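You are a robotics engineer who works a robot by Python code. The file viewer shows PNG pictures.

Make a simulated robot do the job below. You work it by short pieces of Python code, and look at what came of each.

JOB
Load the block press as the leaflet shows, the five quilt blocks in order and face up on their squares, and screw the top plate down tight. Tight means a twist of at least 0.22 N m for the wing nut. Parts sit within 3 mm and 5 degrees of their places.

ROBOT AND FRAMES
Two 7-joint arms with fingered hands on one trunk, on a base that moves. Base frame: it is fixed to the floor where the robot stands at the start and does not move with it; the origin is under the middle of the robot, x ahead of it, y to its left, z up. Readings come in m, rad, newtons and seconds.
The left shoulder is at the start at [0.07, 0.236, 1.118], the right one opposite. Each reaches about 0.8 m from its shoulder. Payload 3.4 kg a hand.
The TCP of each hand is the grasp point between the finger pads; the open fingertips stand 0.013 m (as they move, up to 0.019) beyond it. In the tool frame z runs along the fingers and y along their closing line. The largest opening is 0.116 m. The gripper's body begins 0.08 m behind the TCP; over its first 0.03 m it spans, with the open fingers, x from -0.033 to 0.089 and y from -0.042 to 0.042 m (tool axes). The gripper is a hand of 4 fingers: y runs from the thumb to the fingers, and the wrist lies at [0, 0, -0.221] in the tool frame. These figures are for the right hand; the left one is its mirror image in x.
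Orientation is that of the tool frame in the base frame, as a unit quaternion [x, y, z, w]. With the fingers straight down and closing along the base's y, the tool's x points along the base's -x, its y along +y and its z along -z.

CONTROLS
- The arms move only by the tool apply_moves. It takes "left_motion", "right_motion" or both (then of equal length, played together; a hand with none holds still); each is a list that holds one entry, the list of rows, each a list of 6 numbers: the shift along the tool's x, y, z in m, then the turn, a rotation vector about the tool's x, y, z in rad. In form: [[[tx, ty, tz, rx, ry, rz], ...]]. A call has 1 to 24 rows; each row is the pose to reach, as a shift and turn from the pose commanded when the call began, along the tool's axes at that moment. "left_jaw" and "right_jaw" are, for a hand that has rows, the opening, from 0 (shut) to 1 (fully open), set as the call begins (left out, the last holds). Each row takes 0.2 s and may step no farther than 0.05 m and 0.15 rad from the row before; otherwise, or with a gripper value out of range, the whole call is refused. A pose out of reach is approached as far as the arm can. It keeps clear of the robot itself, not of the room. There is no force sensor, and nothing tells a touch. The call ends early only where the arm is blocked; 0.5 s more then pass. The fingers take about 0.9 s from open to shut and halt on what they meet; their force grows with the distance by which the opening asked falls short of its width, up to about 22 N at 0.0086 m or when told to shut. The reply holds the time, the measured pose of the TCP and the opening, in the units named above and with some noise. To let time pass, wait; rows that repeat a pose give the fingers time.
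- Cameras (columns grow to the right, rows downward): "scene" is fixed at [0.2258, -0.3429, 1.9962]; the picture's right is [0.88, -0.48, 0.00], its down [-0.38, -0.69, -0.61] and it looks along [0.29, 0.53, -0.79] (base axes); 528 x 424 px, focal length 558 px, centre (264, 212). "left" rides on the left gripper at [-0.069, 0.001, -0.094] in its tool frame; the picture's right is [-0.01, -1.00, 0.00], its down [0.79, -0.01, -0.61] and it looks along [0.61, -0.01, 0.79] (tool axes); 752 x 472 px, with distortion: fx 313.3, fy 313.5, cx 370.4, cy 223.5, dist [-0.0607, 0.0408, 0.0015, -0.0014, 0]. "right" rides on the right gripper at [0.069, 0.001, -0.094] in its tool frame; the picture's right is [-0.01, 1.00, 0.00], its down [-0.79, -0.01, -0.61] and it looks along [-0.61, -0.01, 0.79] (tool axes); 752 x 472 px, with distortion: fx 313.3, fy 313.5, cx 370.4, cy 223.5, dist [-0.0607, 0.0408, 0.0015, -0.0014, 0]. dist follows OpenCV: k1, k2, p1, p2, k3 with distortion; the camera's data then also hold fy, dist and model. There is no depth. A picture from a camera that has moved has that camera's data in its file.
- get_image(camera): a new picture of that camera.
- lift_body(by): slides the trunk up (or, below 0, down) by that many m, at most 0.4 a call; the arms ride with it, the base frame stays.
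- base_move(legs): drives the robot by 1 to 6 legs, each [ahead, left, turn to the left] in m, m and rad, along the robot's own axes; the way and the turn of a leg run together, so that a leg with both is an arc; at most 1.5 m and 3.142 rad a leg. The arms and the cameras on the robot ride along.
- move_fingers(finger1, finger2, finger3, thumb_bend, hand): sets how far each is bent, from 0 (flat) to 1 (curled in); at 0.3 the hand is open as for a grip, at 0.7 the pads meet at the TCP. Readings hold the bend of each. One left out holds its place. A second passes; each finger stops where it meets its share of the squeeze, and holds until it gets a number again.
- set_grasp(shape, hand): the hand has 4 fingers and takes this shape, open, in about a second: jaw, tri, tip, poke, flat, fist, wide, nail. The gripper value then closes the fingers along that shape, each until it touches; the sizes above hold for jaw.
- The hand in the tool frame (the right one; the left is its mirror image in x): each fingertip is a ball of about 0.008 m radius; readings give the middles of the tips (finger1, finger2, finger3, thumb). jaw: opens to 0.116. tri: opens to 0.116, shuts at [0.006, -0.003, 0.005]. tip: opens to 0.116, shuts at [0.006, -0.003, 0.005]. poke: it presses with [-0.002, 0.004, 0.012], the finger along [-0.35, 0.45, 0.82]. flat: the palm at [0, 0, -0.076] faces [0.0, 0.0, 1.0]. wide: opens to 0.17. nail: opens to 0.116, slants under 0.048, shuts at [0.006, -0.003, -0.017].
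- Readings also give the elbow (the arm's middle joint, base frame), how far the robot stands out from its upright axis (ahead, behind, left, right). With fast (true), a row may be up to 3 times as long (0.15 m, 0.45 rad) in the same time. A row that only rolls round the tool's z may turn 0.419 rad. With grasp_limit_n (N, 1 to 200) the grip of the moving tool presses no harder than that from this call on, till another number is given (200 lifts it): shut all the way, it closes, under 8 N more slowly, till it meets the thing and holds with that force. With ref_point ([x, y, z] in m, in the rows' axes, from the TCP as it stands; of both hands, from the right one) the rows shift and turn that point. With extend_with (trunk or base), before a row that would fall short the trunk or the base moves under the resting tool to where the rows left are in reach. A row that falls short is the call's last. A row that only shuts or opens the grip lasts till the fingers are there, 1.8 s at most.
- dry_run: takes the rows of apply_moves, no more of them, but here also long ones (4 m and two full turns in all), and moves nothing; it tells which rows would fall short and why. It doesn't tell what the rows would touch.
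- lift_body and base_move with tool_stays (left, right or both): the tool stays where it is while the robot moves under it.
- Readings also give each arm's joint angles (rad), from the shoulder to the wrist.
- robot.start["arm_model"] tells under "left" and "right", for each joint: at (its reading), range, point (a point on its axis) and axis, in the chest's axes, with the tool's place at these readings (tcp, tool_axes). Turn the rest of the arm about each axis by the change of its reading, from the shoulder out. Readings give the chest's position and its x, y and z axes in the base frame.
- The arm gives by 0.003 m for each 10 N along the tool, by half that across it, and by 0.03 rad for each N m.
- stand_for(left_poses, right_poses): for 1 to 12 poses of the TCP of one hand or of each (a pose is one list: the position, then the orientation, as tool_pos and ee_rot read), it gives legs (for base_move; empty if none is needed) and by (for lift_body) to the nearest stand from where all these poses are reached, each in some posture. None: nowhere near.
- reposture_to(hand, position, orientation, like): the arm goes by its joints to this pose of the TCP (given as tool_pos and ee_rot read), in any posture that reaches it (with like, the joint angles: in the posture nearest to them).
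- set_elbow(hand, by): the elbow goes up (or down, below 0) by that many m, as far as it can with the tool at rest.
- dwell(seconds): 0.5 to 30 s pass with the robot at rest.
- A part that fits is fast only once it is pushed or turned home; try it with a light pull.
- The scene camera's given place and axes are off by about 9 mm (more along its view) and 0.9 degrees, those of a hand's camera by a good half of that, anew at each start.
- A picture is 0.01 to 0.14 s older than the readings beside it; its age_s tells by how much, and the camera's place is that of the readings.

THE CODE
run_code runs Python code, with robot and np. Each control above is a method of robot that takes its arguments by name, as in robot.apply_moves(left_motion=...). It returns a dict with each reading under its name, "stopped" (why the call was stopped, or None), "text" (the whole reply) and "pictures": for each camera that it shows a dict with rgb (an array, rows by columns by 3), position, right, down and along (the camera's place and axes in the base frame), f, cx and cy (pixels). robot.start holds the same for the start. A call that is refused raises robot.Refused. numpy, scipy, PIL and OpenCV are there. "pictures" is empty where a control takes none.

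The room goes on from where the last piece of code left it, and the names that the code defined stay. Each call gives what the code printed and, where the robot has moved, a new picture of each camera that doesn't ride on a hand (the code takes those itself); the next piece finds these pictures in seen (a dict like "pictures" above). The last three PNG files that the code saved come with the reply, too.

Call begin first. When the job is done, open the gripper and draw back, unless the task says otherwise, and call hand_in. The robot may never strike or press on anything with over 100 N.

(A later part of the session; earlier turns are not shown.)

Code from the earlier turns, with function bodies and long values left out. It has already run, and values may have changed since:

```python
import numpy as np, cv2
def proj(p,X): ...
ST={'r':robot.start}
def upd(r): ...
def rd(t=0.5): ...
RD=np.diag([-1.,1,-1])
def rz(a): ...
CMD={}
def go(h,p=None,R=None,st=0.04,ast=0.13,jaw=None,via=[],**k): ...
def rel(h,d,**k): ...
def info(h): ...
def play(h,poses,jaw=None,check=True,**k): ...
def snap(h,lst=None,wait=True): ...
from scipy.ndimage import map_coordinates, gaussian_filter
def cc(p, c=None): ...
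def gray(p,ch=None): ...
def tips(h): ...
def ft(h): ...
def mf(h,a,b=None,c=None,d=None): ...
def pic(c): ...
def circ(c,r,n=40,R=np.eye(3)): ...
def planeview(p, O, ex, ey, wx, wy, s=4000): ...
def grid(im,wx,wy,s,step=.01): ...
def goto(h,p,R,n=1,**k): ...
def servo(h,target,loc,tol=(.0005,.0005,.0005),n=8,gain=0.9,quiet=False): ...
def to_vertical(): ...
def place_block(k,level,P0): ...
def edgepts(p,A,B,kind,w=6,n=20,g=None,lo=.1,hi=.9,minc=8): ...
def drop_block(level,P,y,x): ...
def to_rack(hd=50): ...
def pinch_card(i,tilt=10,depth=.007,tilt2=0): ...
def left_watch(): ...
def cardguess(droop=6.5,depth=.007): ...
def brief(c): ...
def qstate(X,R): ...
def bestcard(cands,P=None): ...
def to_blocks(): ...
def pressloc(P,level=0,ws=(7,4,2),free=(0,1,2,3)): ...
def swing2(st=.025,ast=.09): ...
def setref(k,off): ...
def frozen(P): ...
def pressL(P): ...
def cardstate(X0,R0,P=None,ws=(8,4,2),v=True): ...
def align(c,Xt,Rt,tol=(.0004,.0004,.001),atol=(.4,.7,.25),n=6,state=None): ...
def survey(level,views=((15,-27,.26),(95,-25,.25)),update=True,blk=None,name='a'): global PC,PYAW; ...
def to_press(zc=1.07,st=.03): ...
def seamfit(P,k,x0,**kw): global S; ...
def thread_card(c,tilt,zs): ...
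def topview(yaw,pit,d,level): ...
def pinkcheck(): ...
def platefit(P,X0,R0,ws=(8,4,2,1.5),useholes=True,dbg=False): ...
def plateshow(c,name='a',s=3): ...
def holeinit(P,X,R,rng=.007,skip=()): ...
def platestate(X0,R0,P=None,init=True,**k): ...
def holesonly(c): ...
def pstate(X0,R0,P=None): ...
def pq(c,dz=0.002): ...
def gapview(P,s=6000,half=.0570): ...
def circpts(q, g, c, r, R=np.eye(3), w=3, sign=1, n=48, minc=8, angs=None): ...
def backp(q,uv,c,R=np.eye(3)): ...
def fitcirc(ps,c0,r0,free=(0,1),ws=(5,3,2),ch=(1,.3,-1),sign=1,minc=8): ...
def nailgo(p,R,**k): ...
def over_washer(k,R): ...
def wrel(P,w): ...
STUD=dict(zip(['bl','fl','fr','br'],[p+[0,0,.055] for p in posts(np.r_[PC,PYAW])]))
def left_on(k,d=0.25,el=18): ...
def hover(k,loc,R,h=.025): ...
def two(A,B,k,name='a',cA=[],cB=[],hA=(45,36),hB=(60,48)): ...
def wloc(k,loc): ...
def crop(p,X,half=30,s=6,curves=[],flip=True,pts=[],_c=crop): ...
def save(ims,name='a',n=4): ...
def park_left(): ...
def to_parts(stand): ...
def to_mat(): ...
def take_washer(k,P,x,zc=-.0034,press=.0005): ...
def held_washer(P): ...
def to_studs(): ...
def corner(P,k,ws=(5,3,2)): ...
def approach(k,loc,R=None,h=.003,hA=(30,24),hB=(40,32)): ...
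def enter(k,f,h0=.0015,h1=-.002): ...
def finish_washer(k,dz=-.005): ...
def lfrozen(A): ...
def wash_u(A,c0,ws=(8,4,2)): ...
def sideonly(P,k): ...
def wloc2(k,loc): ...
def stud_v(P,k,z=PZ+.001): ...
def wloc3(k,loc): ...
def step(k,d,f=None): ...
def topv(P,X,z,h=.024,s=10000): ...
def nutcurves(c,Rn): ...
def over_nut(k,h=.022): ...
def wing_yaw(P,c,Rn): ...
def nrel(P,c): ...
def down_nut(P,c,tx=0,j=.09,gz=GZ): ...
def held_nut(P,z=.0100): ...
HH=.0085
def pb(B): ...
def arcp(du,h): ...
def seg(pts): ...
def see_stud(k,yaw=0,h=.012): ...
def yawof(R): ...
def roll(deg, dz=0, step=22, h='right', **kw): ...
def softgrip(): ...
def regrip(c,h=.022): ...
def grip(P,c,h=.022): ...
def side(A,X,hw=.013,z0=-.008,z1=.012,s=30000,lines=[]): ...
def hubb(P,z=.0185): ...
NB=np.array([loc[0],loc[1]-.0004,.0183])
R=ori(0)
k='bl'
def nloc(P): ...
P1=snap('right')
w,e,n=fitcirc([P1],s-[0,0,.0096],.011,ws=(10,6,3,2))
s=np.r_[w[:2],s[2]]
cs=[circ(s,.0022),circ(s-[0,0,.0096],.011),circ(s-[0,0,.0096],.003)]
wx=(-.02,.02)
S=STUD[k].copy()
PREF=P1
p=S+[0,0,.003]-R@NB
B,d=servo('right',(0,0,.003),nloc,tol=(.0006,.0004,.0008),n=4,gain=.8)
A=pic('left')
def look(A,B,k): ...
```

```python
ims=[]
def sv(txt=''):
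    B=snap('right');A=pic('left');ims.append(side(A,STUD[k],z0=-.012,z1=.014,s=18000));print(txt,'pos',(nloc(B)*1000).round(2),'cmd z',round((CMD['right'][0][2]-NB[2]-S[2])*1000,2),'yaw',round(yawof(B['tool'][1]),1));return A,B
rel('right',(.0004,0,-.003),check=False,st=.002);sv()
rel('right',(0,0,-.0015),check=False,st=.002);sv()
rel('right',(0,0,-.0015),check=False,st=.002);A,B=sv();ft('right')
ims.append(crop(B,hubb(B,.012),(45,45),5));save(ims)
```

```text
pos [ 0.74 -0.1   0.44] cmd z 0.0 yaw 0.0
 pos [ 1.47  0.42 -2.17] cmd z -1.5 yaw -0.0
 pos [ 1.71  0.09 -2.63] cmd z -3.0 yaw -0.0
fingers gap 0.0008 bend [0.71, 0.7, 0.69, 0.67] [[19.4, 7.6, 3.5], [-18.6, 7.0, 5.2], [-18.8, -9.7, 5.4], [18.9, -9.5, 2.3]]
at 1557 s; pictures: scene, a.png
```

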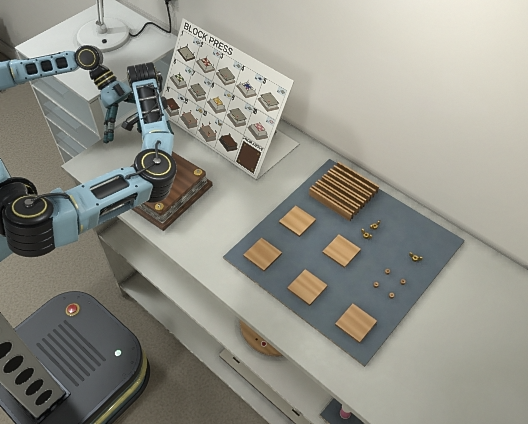

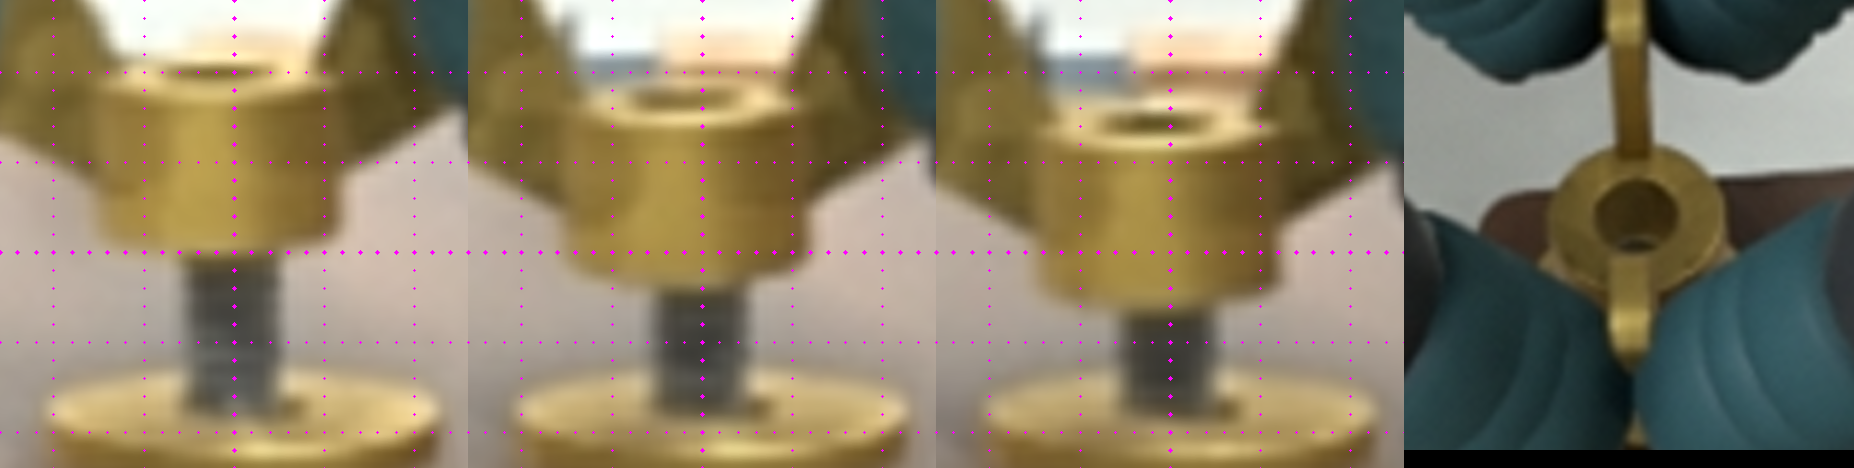

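```python
ims=[]
rel('right',(-.0006,0,-.001),check=False,st=.002);sv()
rel('right',(0,0,-.0012),check=False,st=.002);A,B=sv();ft('right')
ims.append(crop(B,hubb(B,.012),(45,45),5));save(ims)
```

```text
pos [ 1.11 -0.41 -3.06] cmd z -4.0 yaw -0.1
 pos [ 0.98  0.05 -4.  ] cmd z -5.2 yaw -0.0
fingers gap 0.001 bend [0.71, 0.7, 0.7, 0.67] [[19.4, 7.6, 3.5], [-19.5, 6.7, 4.5], [-18.8, -9.7, 5.4], [19.6, -8.7, 3.3]]
at 1559 s; pictures: scene, a.png
```

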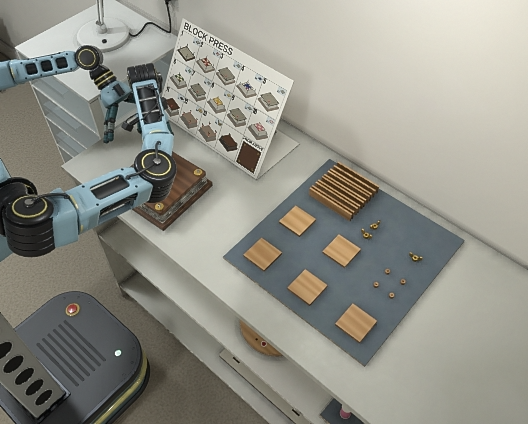

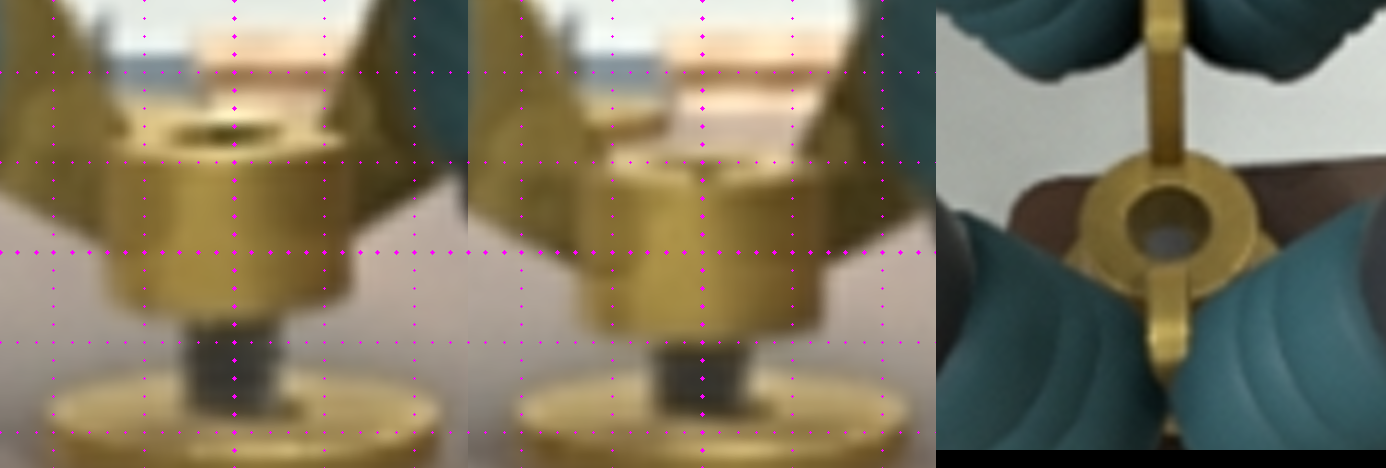

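```python
ims=[];sv()
for i in range(2):
    roll(-90,step=15);A,B=sv();ft('right');held_nut(B,z=.0103)
ims.append(crop(B,hubb(B,.012),(45,45),5));save(ims)
```

```text
pos [ 0.98  0.05 -3.99] cmd z -5.2 yaw -0.0
 pos [-0.37  1.07 -5.6 ] cmd z -5.2 yaw -90.3
fingers gap 0.0002 bend [0.69, 0.7, 0.69, 0.7] [[18.8, 9.2, 5.7], [-18.9, 7.7, 3.7], [-19.2, -9.8, 5.7], [17.5, -5.9, 4.8]]
nut in hand [-2.44 -0.52 10.3 ] 40 0.03 wing [-4.93 -0.38]
 pos [ 3.18  3.4  -5.53] cmd z -5.2 yaw 179.9
fingers gap 0.0027 bend [0.69, 0.7, 0.7, 0.7] [[18.7, 8.1, 4.2], [-18.9, 8.8, 2.4], [-19.3, -8.6, 4.3], [18.0, -8.2, 4.6]]
nut in hand [-2.41  1.12 10.3 ] 39 0.06 wing [-2.6   0.09]
at 1564 s; pictures: scene, a.png
```

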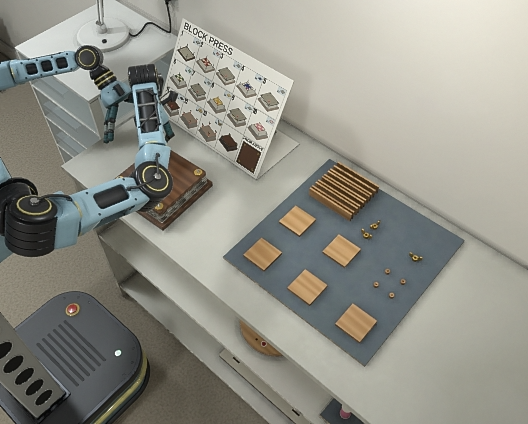

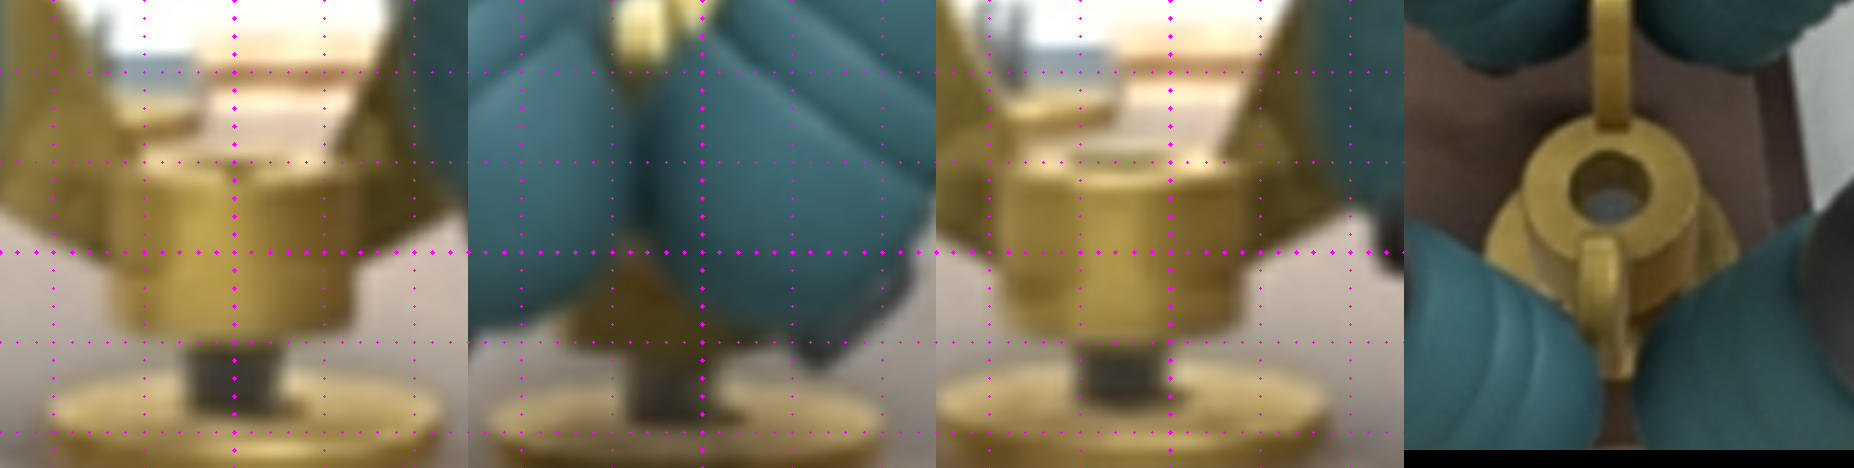

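```python
WZ=.8456
def wash_loc(P,k):
    w,e,n=fitcirc([P],np.r_[STUD[k][:2],WZ],.011,ws=(10,6,3,2));return w[:3],e,n[0]
def nut_angle(P,w,zt):
    # direction of the wings (deg, table frame, mod 180) from the two wing tops
    q=cc(P);g=gray(P,(1,.3,-1.2));an=np.radians(np.arange(0,180,1.));sc=[]
    for a in an:
        d=np.array([np.cos(a),np.sin(a),0]);nn=np.array([-d[1],d[0],0]);v=0
        X=np.array([[w[0],w[1],zt+h]+s*r*d for s in(1,-1) for r,h in((.012,.011),(.0135,.0113),(.015,.011),(.016,.0102))])
        for off,wt in((0,1),(.001,1),(-.001,1),(.003,-1),(-.003,-1)):
            uv=proj(q,X+off*nn);v+=wt*map_coordinates(g,[uv[:,1],uv[:,0]],order=1).sum()
        sc.append(v)
    sc=gaussian_filter(np.array(sc),1.5,mode='wrap');return float(np.argmax(sc))
mf('right',.59);roll(180);P=snap('right');w,e,n=wash_loc(P,k);print(w,e,n,(w[:2]-STUD[k][:2])*1000)
STUD[k][:2]=w[:2];ZT=WZ+.0045+HH;a=nut_angle(P,w,ZT);print(a);A=pic('left')
save([crop(P,w+[0,0,.012],(70,75),5,nutcurves(np.r_[w[:2],ZT],rz(a))+[circ(w,.011)]),side(A,STUD[k],z0=-.012,z1=.014,s=26000)]);info('right')
```

```text
[0.7211 0.5618 0.8456] 0.08 36 [1.1777 0.3512]
179.0
right pos [0.7226 0.5632 0.8683] err [ 2.3731  0.1767 -0.    ] roterr [-0.15 -0.21 -0.19] gap 0.0327 q [1.311, 0.209, -1.304, 1.253, 1.253, -1.684, -0.571] elb [0.532 0.325 1.066] chest 1.128
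at 1568 s; pictures: scene, a.png
```

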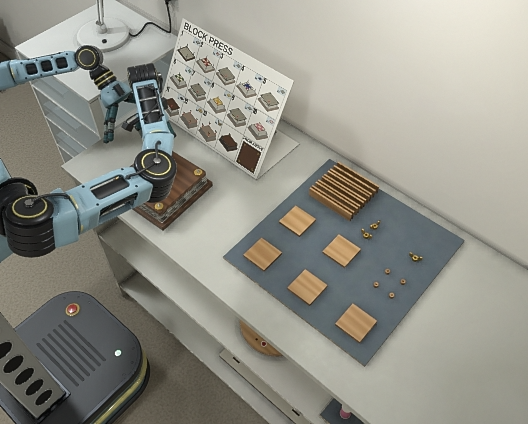

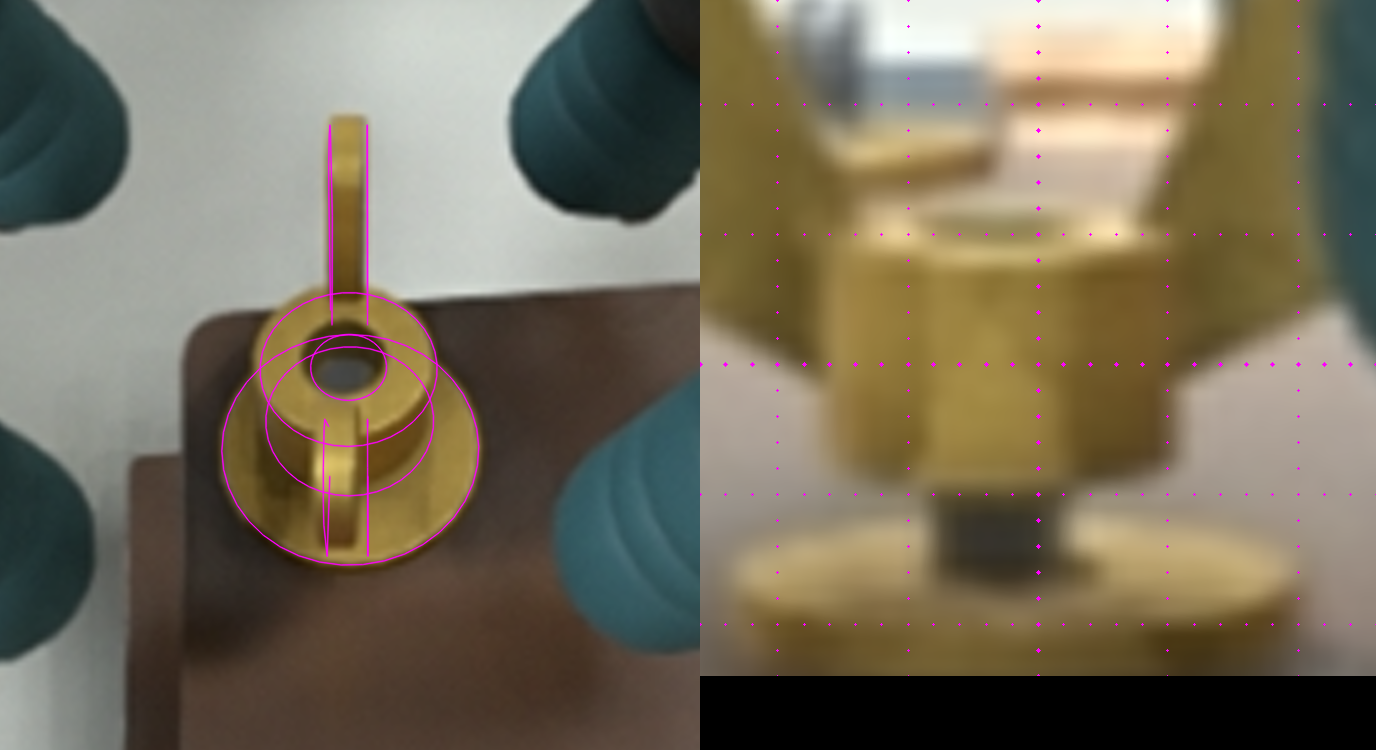

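```python
AX=np.array([-.0005,.0003])
WOFF={'bl':np.array([.0006,.0004])};GAP={'bl':.0040}
def centre(k,gz=.0108,n=4):
    for i in range(n):
        P=snap('right');w,e,m=wash_loc(P,k);tp,tR=P['tool']
        if m<20 or e>.3: raise RuntimeError('washer not seen %s %s'%(e,m))
        c=np.r_[w[:2]+WOFF[k],WZ+GAP[k]+HH];STUD[k][:2]=c[:2];d=tR.T@(c-tp)-np.r_[AX,gz]
        if abs(d[0])<.0007 and abs(d[1])<.0007 and abs(d[2])<.001: break
        if i<n-1: rel('right',.8*tR@d,check=False)
    a=nut_angle(P,c,c[2]);da=(a-yawof(tR)+90)%180-90
    return P,c,d,da
def stroke(k,deg=180,b=.685,back=True):
    P,c,d,da=centre(k)
    if abs(da)>6: roll(da)
    mf('right',b);roll(-deg,step=15);B=snap('right');A=pic('left');tp,tR=B['tool'];t=tips('right')
    lag=wing_yaw(B,tp+tR@[0,0,.0108],tR@RD)[0];ye=(yawof(tR)-yawof(CMD['right'][1])+180)%360-180
    GAP[k]-=.001*deg/360
    print('stud',(c[:2]*1000).round(1),'d',(d*1000).round(1),'da',round(da),'lag',round(lag,1),'yaw err',round(ye,2),'tips y',(t[:,1]*1000).round(1),'gap',round(GAP[k]*1000,2))
    if back: mf('right',.59);roll(deg)
    return A,B
ims=[];ims2=[]
for i in range(4):
    A,B=stroke(k);ims.append(side(A,STUD[k],z0=-.013,z1=.008,s=17000));ims2.append(crop(B,hubb(B,.008),(55,60),4))
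save(ims+ims2,'a',4)
```

```text
stud [721.7 561.8] d [-0.3  0.2  0.5] da -2 lag -0.9 yaw err -0.3 tips y [ 11.8  10.2 -11.4 -10.5] gap 3.5
!! off 0.0033375472712398233 0.7821352144589936 
Traceback (most recent call last):
  File "code181", line 15, in stroke
    mf('right',b);roll(-deg,step=15);B=snap('right');A=pic('left');tp,tR=B['tool'];t=tips('right')
                  ~~~~^^^^^^^^^^^^^^
  File "code168", line 6, in roll
    return play(h,ps,check=False,**kw)
  File "code11", line 9, in play
    r=_play(h,ch,jaw,**k)
  File "code6", line 35, in play
    print('!! off',e,ea,r['text'].split('clock')[0]); sync(h); raise RuntimeError('move fell short')
                                                               ^^^^^^^^^^^^^^^^^^^^^^^^^^^^^^^^^^^^^
RuntimeError: move fell short
at 1584 s; pictures: scene
```

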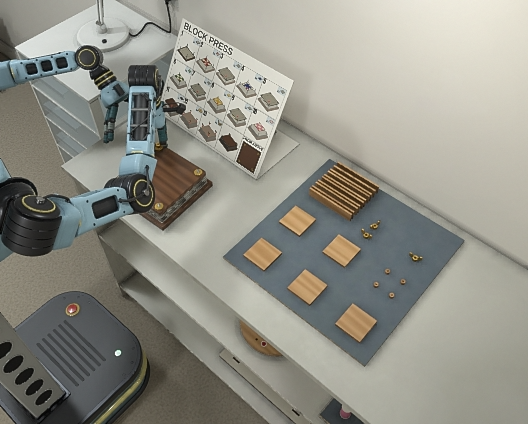

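```python
print(ST['r']['text'][:1500]);rd();info('right');ft('right');print(yawof(CMD['right'][1]))
B=pic('right');A=pic('left')
save([side(A,STUD[k],z0=-.013,z1=.012,s=22000),crop(B,hubb(B,.008),(80,80),4),A['rgb'][::-1,::-1] if A['down'][2]>0 else A['rgb']])
```

```text
clock: 1584.5
left_tool_pos: [0.4585, 0.8592, 0.8729]
left_ee_rot: [0.758, -0.531, 0.31, 0.217]
left_finger_gap: 0.1693
left_shape: wide
left_bend: [0.0, 0.0, 0.0, 0.0]
left_fingertips: [[-0.0187, 0.0939, -0.013], [0.0183, 0.0939, -0.0134], [0.0196, -0.0934, -0.0128], [-0.0188, -0.0937, -0.0139]]
left_joint angles: [1.002, 0.644, -1.04, 1.449, 1.74, -1.206, -2.58]
left_elbow: [0.1052, 1.0698, 1.0187]
right_tool_pos: [0.4876, 0.7739, 0.8684]
right_ee_rot: [0.982, -0.189, 0.001, 0.0]
right_finger_gap: 0.0077
right_shape: fingers
right_bend: [0.68, 0.67, 0.68, 0.67]
right_fingertips: [[0.0194, 0.0108, 0.0046], [-0.0186, 0.013, 0.0051], [-0.0192, -0.0105, 0.0036], [0.0179, -0.0111, 0.0051]]
right_joint angles: [0.92, -0.052, -0.646, 1.255, 0.524, -2.016, 3.019]
right_elbow: [0.3359, 0.5328, 0.9848]
right hand out of reach, approached as far as the arm can: row 10 (row 10: joint 6, 7 at its end (1 is at the shoulder); short by 0.001 m and 0.262 rad)
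right joints allow a turn about the tool's z of: [0.0, -6.283]
trunk travel left (down, up): [-0.636, 0.304]
robot x, y, heading: [-0.0191, 0.6163, 0.359]
stands out: [0.638, 0.263, 0.458, 0.297]
chest position: [-0.0155, 0.62, 1.1293]
chest axes: [[0.937, 0.3493, -0.0034], [-0.3494, 0.937, -0.0006], [0.0029, 0.0017, 1.0]]
right pos [0.7229 0.5607 0.8686] err [-0.0256  0.2221  0.2   ] roterr [-0.06 -0.1   0.11] gap 0.0072 q [0.922, -0.052, -0.648, 1.255, 0.524, -2.016, 3.018] elb [0.498 0.386 0.985] chest 1.129
fingers gap 0.0072 bend [0.68, 0.67, 0.68, 0.68] [[19.4, 10.8, 4.6], [-19.0, 11.8, 5.9], [-19.2, -10.5, 3.6], [17.9, -10.9, 4.9]]
138.2116127602542
at 1585 s; pictures: scene, a.png
```

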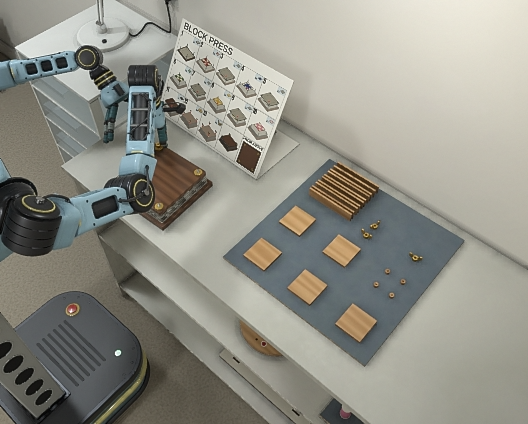

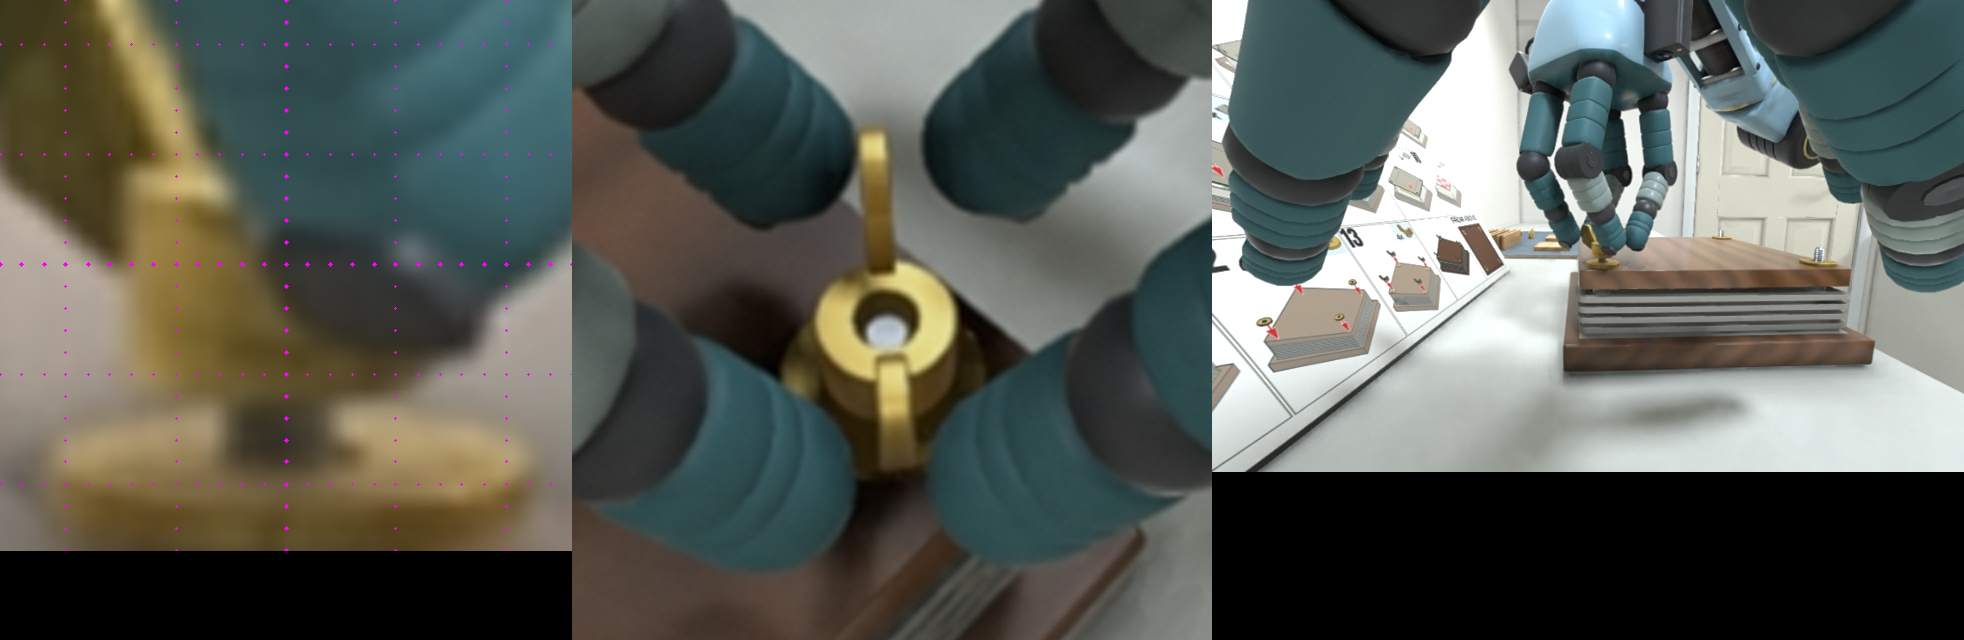

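```python
GAP[k]-=.001*(87+135)/360
mf('right',.58);P0=snap('right');a0=nut_angle(P0,STUD[k],WZ+GAP[k]+HH)
roll(180);P1=snap('right');a1=nut_angle(P1,STUD[k],WZ+GAP[k]+HH)
upd(robot.set_elbow(hand='right',by=.09));P2=snap('right');info('right');print(a0,a1,nut_angle(P2,STUD[k],WZ+GAP[k]+HH))
save([crop(B,hubb(B,.008),(80,80),3) for B in (P0,P1,P2)])
```

```text
right pos [0.723  0.5607 0.8679] err [ 0.1026  0.2819 -0.5   ] roterr [-0.02 -0.26  0.  ] gap 0.0385 q [1.475, 0.243, -1.552, 1.26, 1.475, -1.536, 0.185] elb [0.536 0.316 1.102] chest 1.128
142.0 143.0 144.0
at 1591 s; pictures: scene, a.png
```

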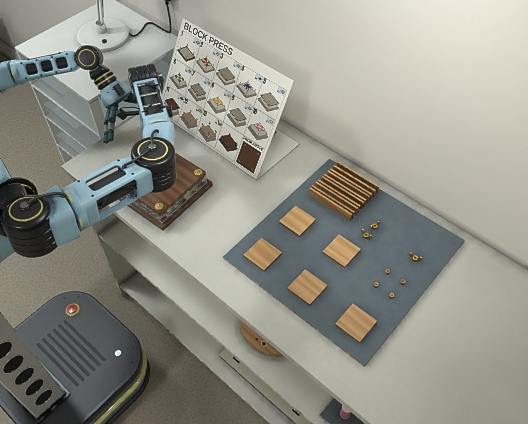

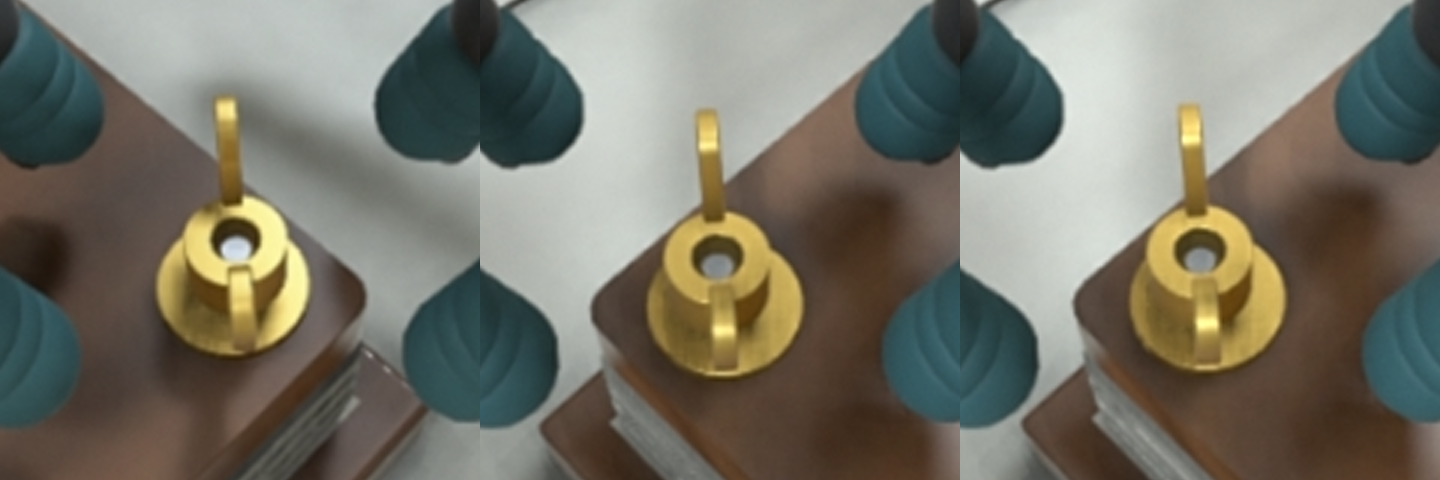

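```python
NANG={'bl':143.}
def cyaw(): 
    y=yawof(CMD['right'][1]);q7=ST['r']['right_joint angles'][6];y0=-np.degrees(q7+.5);return y+360*np.round((y0-y)/360)
def stroke(k,deg=180,b=.685,lo=-150):
    P,c,d,da=centre(k,n=1);a=(cyaw()+da);s=(a+70)%180-70
    if abs(s-cyaw())>5: roll(s-cyaw())
    P,c,d,da=centre(k);a=cyaw()+da
    slip=(a-NANG[k]+90)%180-90;GAP[k]+=.001*slip/360
    if abs(da)>8: raise RuntimeError('wings not aligned %s'%da)
    s=cyaw();deg=min(deg,s-lo)
    mf('right',b);roll(-deg,step=15);B=snap('right');A=pic('left');tp,tR=B['tool'];t=tips('right')
    lag=(nut_angle(B,c,c[2])-yawof(tR)+90)%180-90;ye=(yawof(tR)-yawof(CMD['right'][1])+180)%360-180
    NANG[k]=cyaw()+lag;GAP[k]+=.001*(NANG[k]-a)/360
    print('stud',(c[:2]*1000).round(1),'d',(d*1000).round(1),'from',round(s),'by',round(deg),'slip',round(slip),'lag',round(lag,1),'yaw err',round(ye,2),'tips y',(t[:,1]*1000).round(1),'gap',round(GAP[k]*1000,2))
    mf('right',.58)
    return A,B
def strokes(k,degs):
    ims=[];ims2=[]
    try:
        for dg in degs:
            A,B=stroke(k,dg);ims.append(side(A,STUD[k],z0=-.013,z1=.008,s=15000));ims2.append(crop(B,hubb(B,.008),(48,55),4))
    finally:
        if ims: save(ims+ims2,'a',len(ims))
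strokes(k,[180]*4)
```

```text
stud [721.9 561.5] d [ 0.7  0.5 -0.3] from -42 by 108 slip -1 lag -1.9 yaw err -0.07 tips y [ 12.6   5.1 -10.6  -5. ] gap 2.56
stud [723.3 563.2] d [-0.2  0.4 -0.8] from 29 by 179 slip 1 lag 12.8 yaw err 0.18 tips y [ 11.7  11.6 -11.1 -12.4] gap 2.11
stud [724.5 562. ] d [0.4 0.2 0. ] from 40 by 180 slip -3 lag 83.0 yaw err 0.2 tips y [ 10.4  11.  -11.2 -10.8] gap 1.83
stud [724.1 561. ] d [-0.6  0.1 -0. ] from -61 by 89 slip -5 lag 2.2 yaw err -0.21 tips y [ 11.5  10.6 -11.3 -11.4] gap 1.58
at 1625 s; pictures: scene, a.png
```

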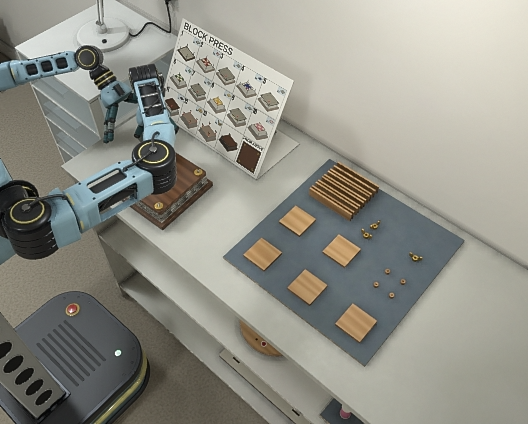

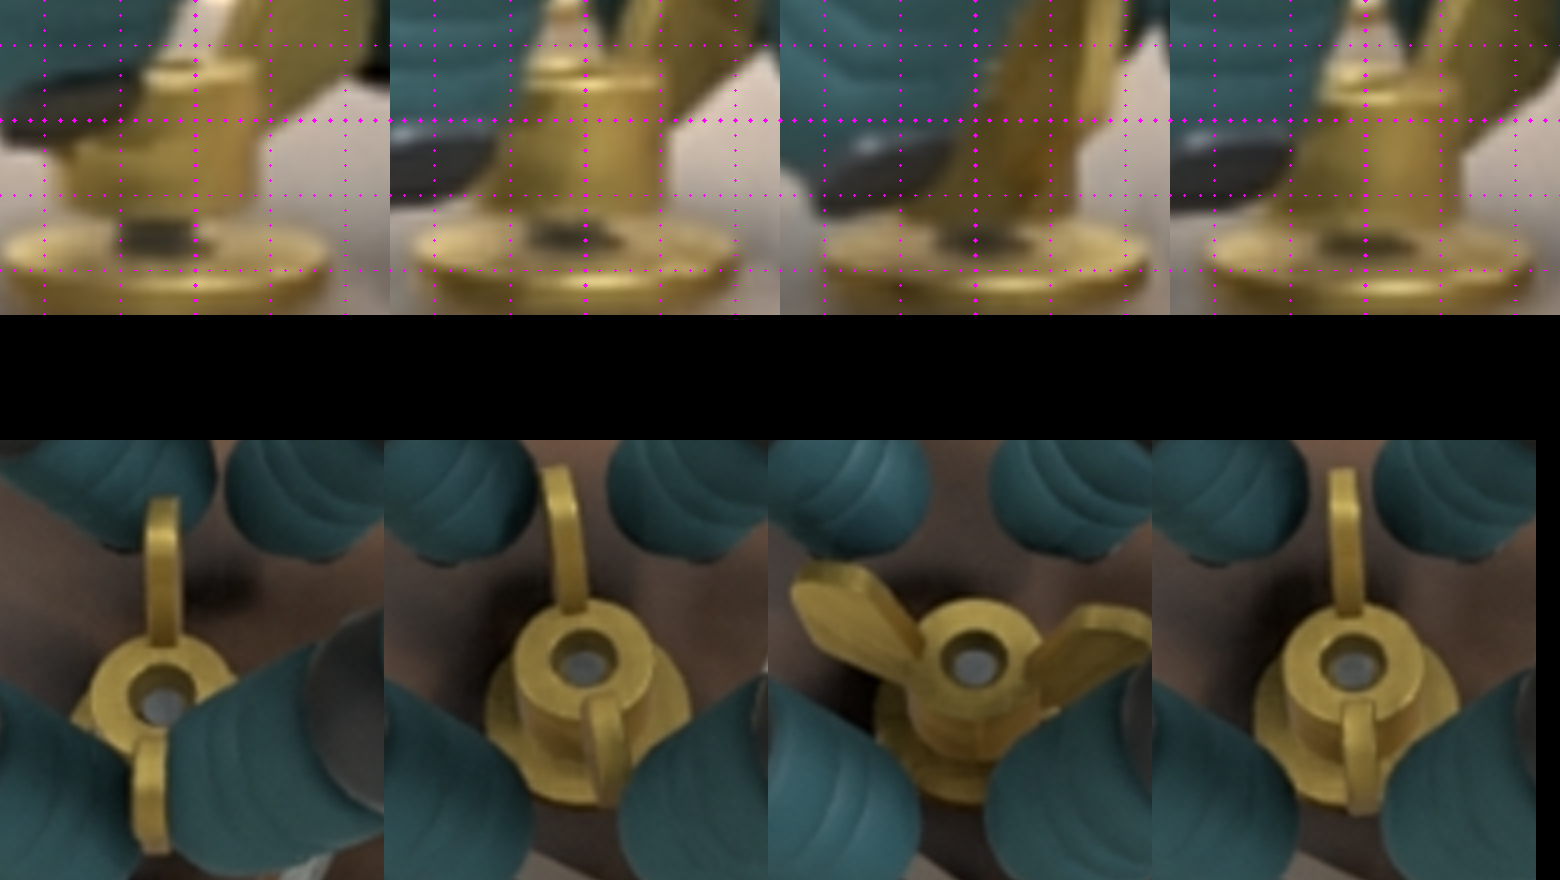

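```python
PA=np.array([.019,0,0])
def orbit(deg,dz=0,step=8.3,h='right',piv=None):
    piv=PA if piv is None else piv
    p0,R0=CMD[h];n=max(1,int(np.ceil(abs(deg)/step)));c=p0+R0@piv;ps=[]
    for i in range(1,n+1):
        R=R0@rz(-deg*i/n);ps.append((c-R@piv+[0,0,dz*i/n],R))
    return play(h,ps,check=False)
PGZ=.0100
def centreA(k,n=4,tol=.0007):
    for i in range(n):
        P=snap('right');w,e,m=wash_loc(P,k);tp,tR=P['tool']
        if m<20 or e>.3: raise RuntimeError('washer not seen %s %s'%(e,m))
        c=np.r_[w[:2]+WOFF[k],WZ+max(GAP[k],0)+HH];STUD[k][:2]=c[:2];d=tR.T@(c-tp)-np.r_[AX,PGZ]-PA
        if abs(d[0])<tol and abs(d[1])<tol and abs(d[2])<.001: break
        if i<n-1: rel('right',(.8 if np.linalg.norm(d)<.004 else 1)*tR@d,check=False,st=.01)
    a=nut_angle(P,c,c[2]);da=(a-yawof(tR)+90)%180-90
    return P,c,d,da
BO,BC=.555,.652
mf('right',BO);orbit(100-cyaw())
P,c,d,da=centreA(k);print(c,d*1000,da,cyaw(),NANG[k]);A=pic('left');info('right');ft('right')
save([crop(P,c,(100,80),5,nutcurves(c,rz(cyaw()+da))),side(A,STUD[k],z0=-.013,z1=.012,s=22000)])
```

```text
[0.7244 0.5623 0.8557] [-0.8317  0.3792 -0.5563] -84.95916815619918 99.99989459510937 -147.79416297484005
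right pos [0.7221 0.5798 0.8652] err [ 0.4395  1.4199 -1.3537] roterr [ 0.04 -0.06 -0.  ] gap 0.0484 q [1.452, 0.18, -1.531, 1.206, 1.45, -1.541, -2.281] elb [0.537 0.332 1.098] chest 1.131
fingers gap 0.0484 bend [0.52, 0.55, 0.55, 0.56] [[19.5, 34.1, 4.2], [-19.6, 29.1, 5.1], [-19.3, -28.5, 4.2], [19.0, -28.8, 4.7]]
at 1637 s; pictures: scene, a.png
```

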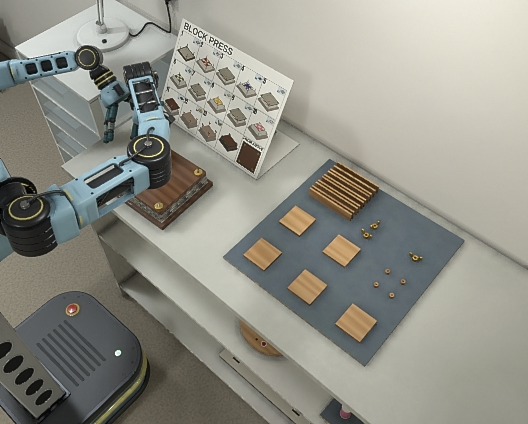

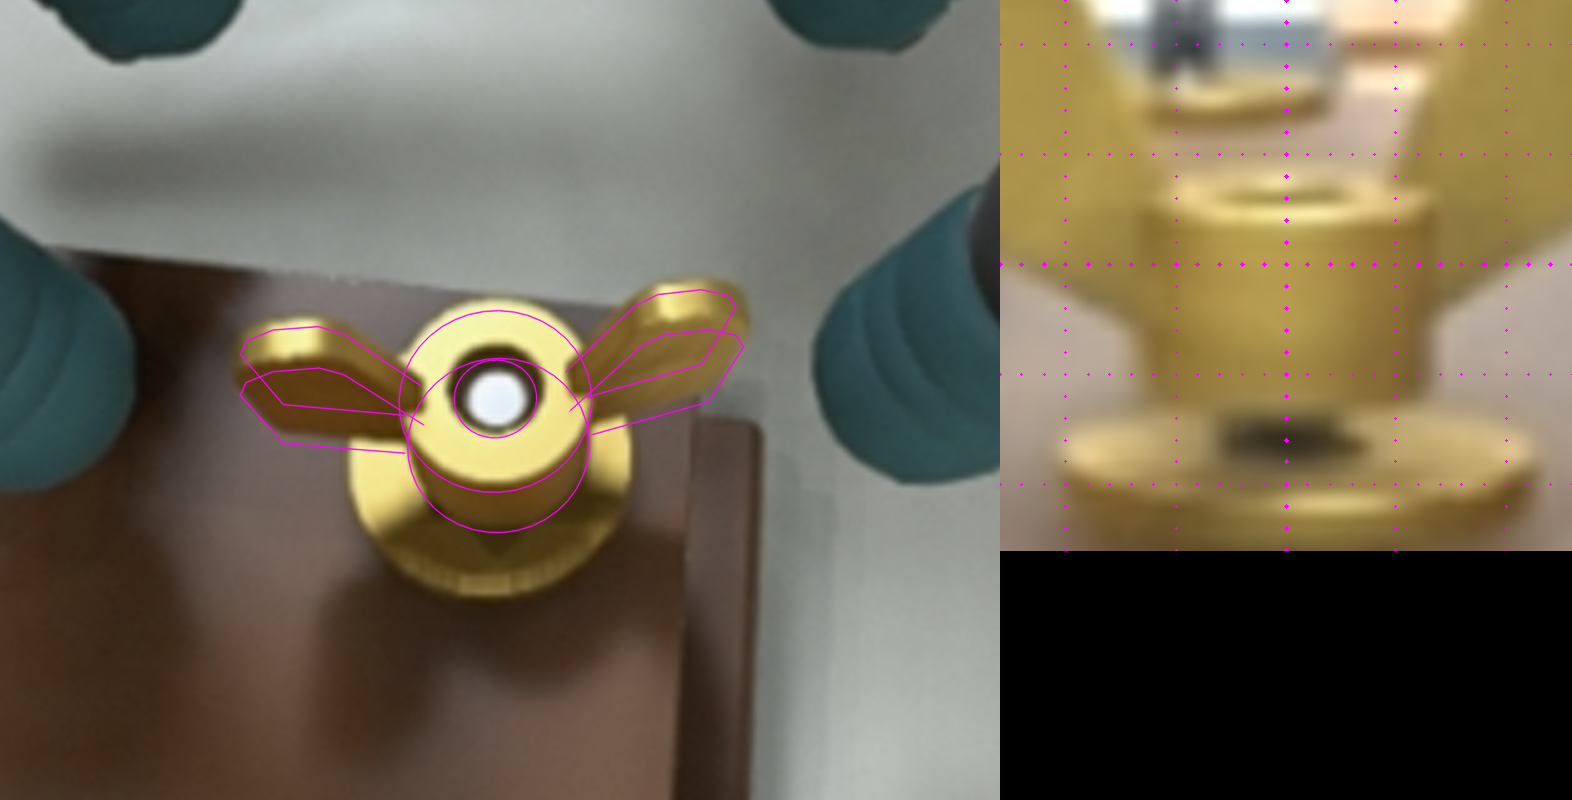

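```python
GAP[k]=.0022;NANG[k]=15.
def pin_set(k,off=-15,top=115):
    # open, turn back so that the wings lie between the two fingers, centre, close
    mf('right',BO);P,c,d,da=centreA(k,n=2,tol=.002);a=cyaw()+da
    slip=(a-NANG[k]+90)%180-90;NANG[k]+=slip;GAP[k]+=.001*slip/360
    s=(a+off-(top-180))%180+(top-180)
    if abs(s-cyaw())>3: orbit(s-cyaw())
    P,c,d,da=centreA(k)
    if abs(da+off)>14: raise RuntimeError('wings not aligned %s'%da)
    mf('right',BC);print('set: stud',(c[:2]*1000).round(1),'d',(d*1000).round(1),'yaw',round(cyaw()),'da',round(da),'slip',round(slip));return P
def pin_turn(k,deg):
    y0=cyaw();orbit(-deg);B=snap('right');A=pic('left');tp,tR=B['tool'];t=tips('right');c=tp+tR@(PA+np.r_[AX,PGZ])
    lag=(nut_angle(B,c,c[2])-yawof(tR)+30)%180-30;ye=(yawof(tR)-yawof(CMD['right'][1])+180)%360-180
    dn=(cyaw()+lag-NANG[k]);dn=(dn+deg-10+90)%180-90-deg+10;NANG[k]+=dn;GAP[k]+=.001*dn/360
    print('  turn',round(deg),'nut',round(dn),'lag',round(lag,1),'yaw err',round(ye,2),'pos err',((tp-CMD['right'][0])*1000).round(1),'f1',(t[0]*1000).round(1),'th',(t[3]*1000).round(1),'gap',round(GAP[k]*1000,2));return A,B
def pin_strokes(k,degs,lo=-150):
    ims=[];ims2=[]
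    try:
        for dg in degs:
            pin_set(k);A,B=pin_turn(k,min(dg,cyaw()-lo));ims.append(side(A,STUD[k],z0=-.013,z1=.008,s=16000));ims2.append(crop(B,B['tool'][0]+B['tool'][1]@[.019,0,.008],(52,55),4))
    finally:
        if ims: save(ims+ims2,'a',len(ims))
pin_strokes(k,[150,205])
```

```text
set: stud [724.4 561.3] d [ 0.4 -0.7  0.3] yaw 0 da 15 slip 0
  turn 150 nut -114 lag 50.8 yaw err 0.13 pos err [ 0.4  1.7 -1.6] f1 [19.7 15.6  4.6] th [ 19.1 -15.9   4.7] gap 1.88
set: stud [724.4 561.4] d [ 0.6  0.5 -0.9] yaw 69 da 16 slip 3
  turn 205 nut -164 lag 56.1 yaw err -0.03 pos err [ 0.1  0.5 -0.1] f1 [18.8 15.9  4.2] th [ 18.7 -15.    6. ] gap 1.44
at 1666 s; pictures: scene, a.png
```

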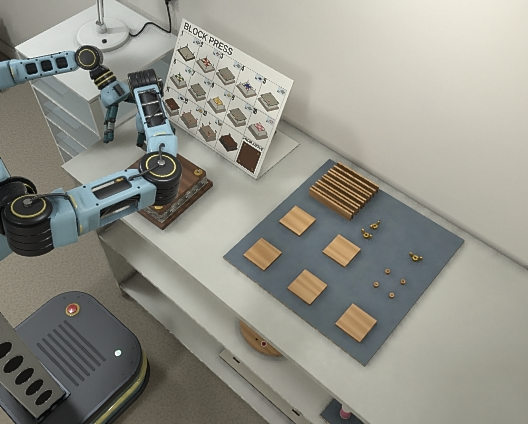

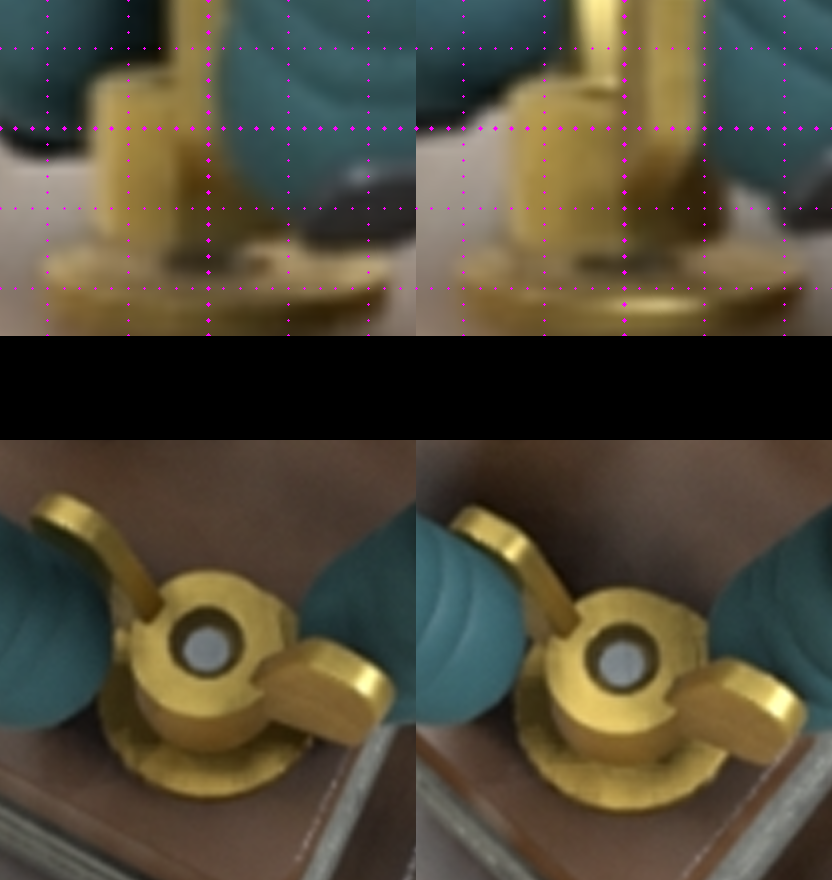

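```python
pin_set.__defaults__=(-25,110)
pin_strokes(k,[205,205])
```

```text
set: stud [724.4 562.2] d [ 0.4  0.1 -0.8] yaw 76 da 24 slip 1
  turn 205 nut -178 lag 52.0 yaw err -0.04 pos err [ 0.7  0.9 -1.5] f1 [19.4 14.5  4.5] th [ 19.1 -15.    3.5] gap 0.94
set: stud [724.  562.1] d [ 0.1 -0.2 -0. ] yaw 78 da 25 slip 0
  turn 205 nut -174 lag 55.6 yaw err 0.31 pos err [-0.1  1.9  0.2] f1 [18.4 15.1  5.3] th [ 18.3 -15.6   5.4] gap 0.46
at 1699 s; pictures: scene, a.png
```

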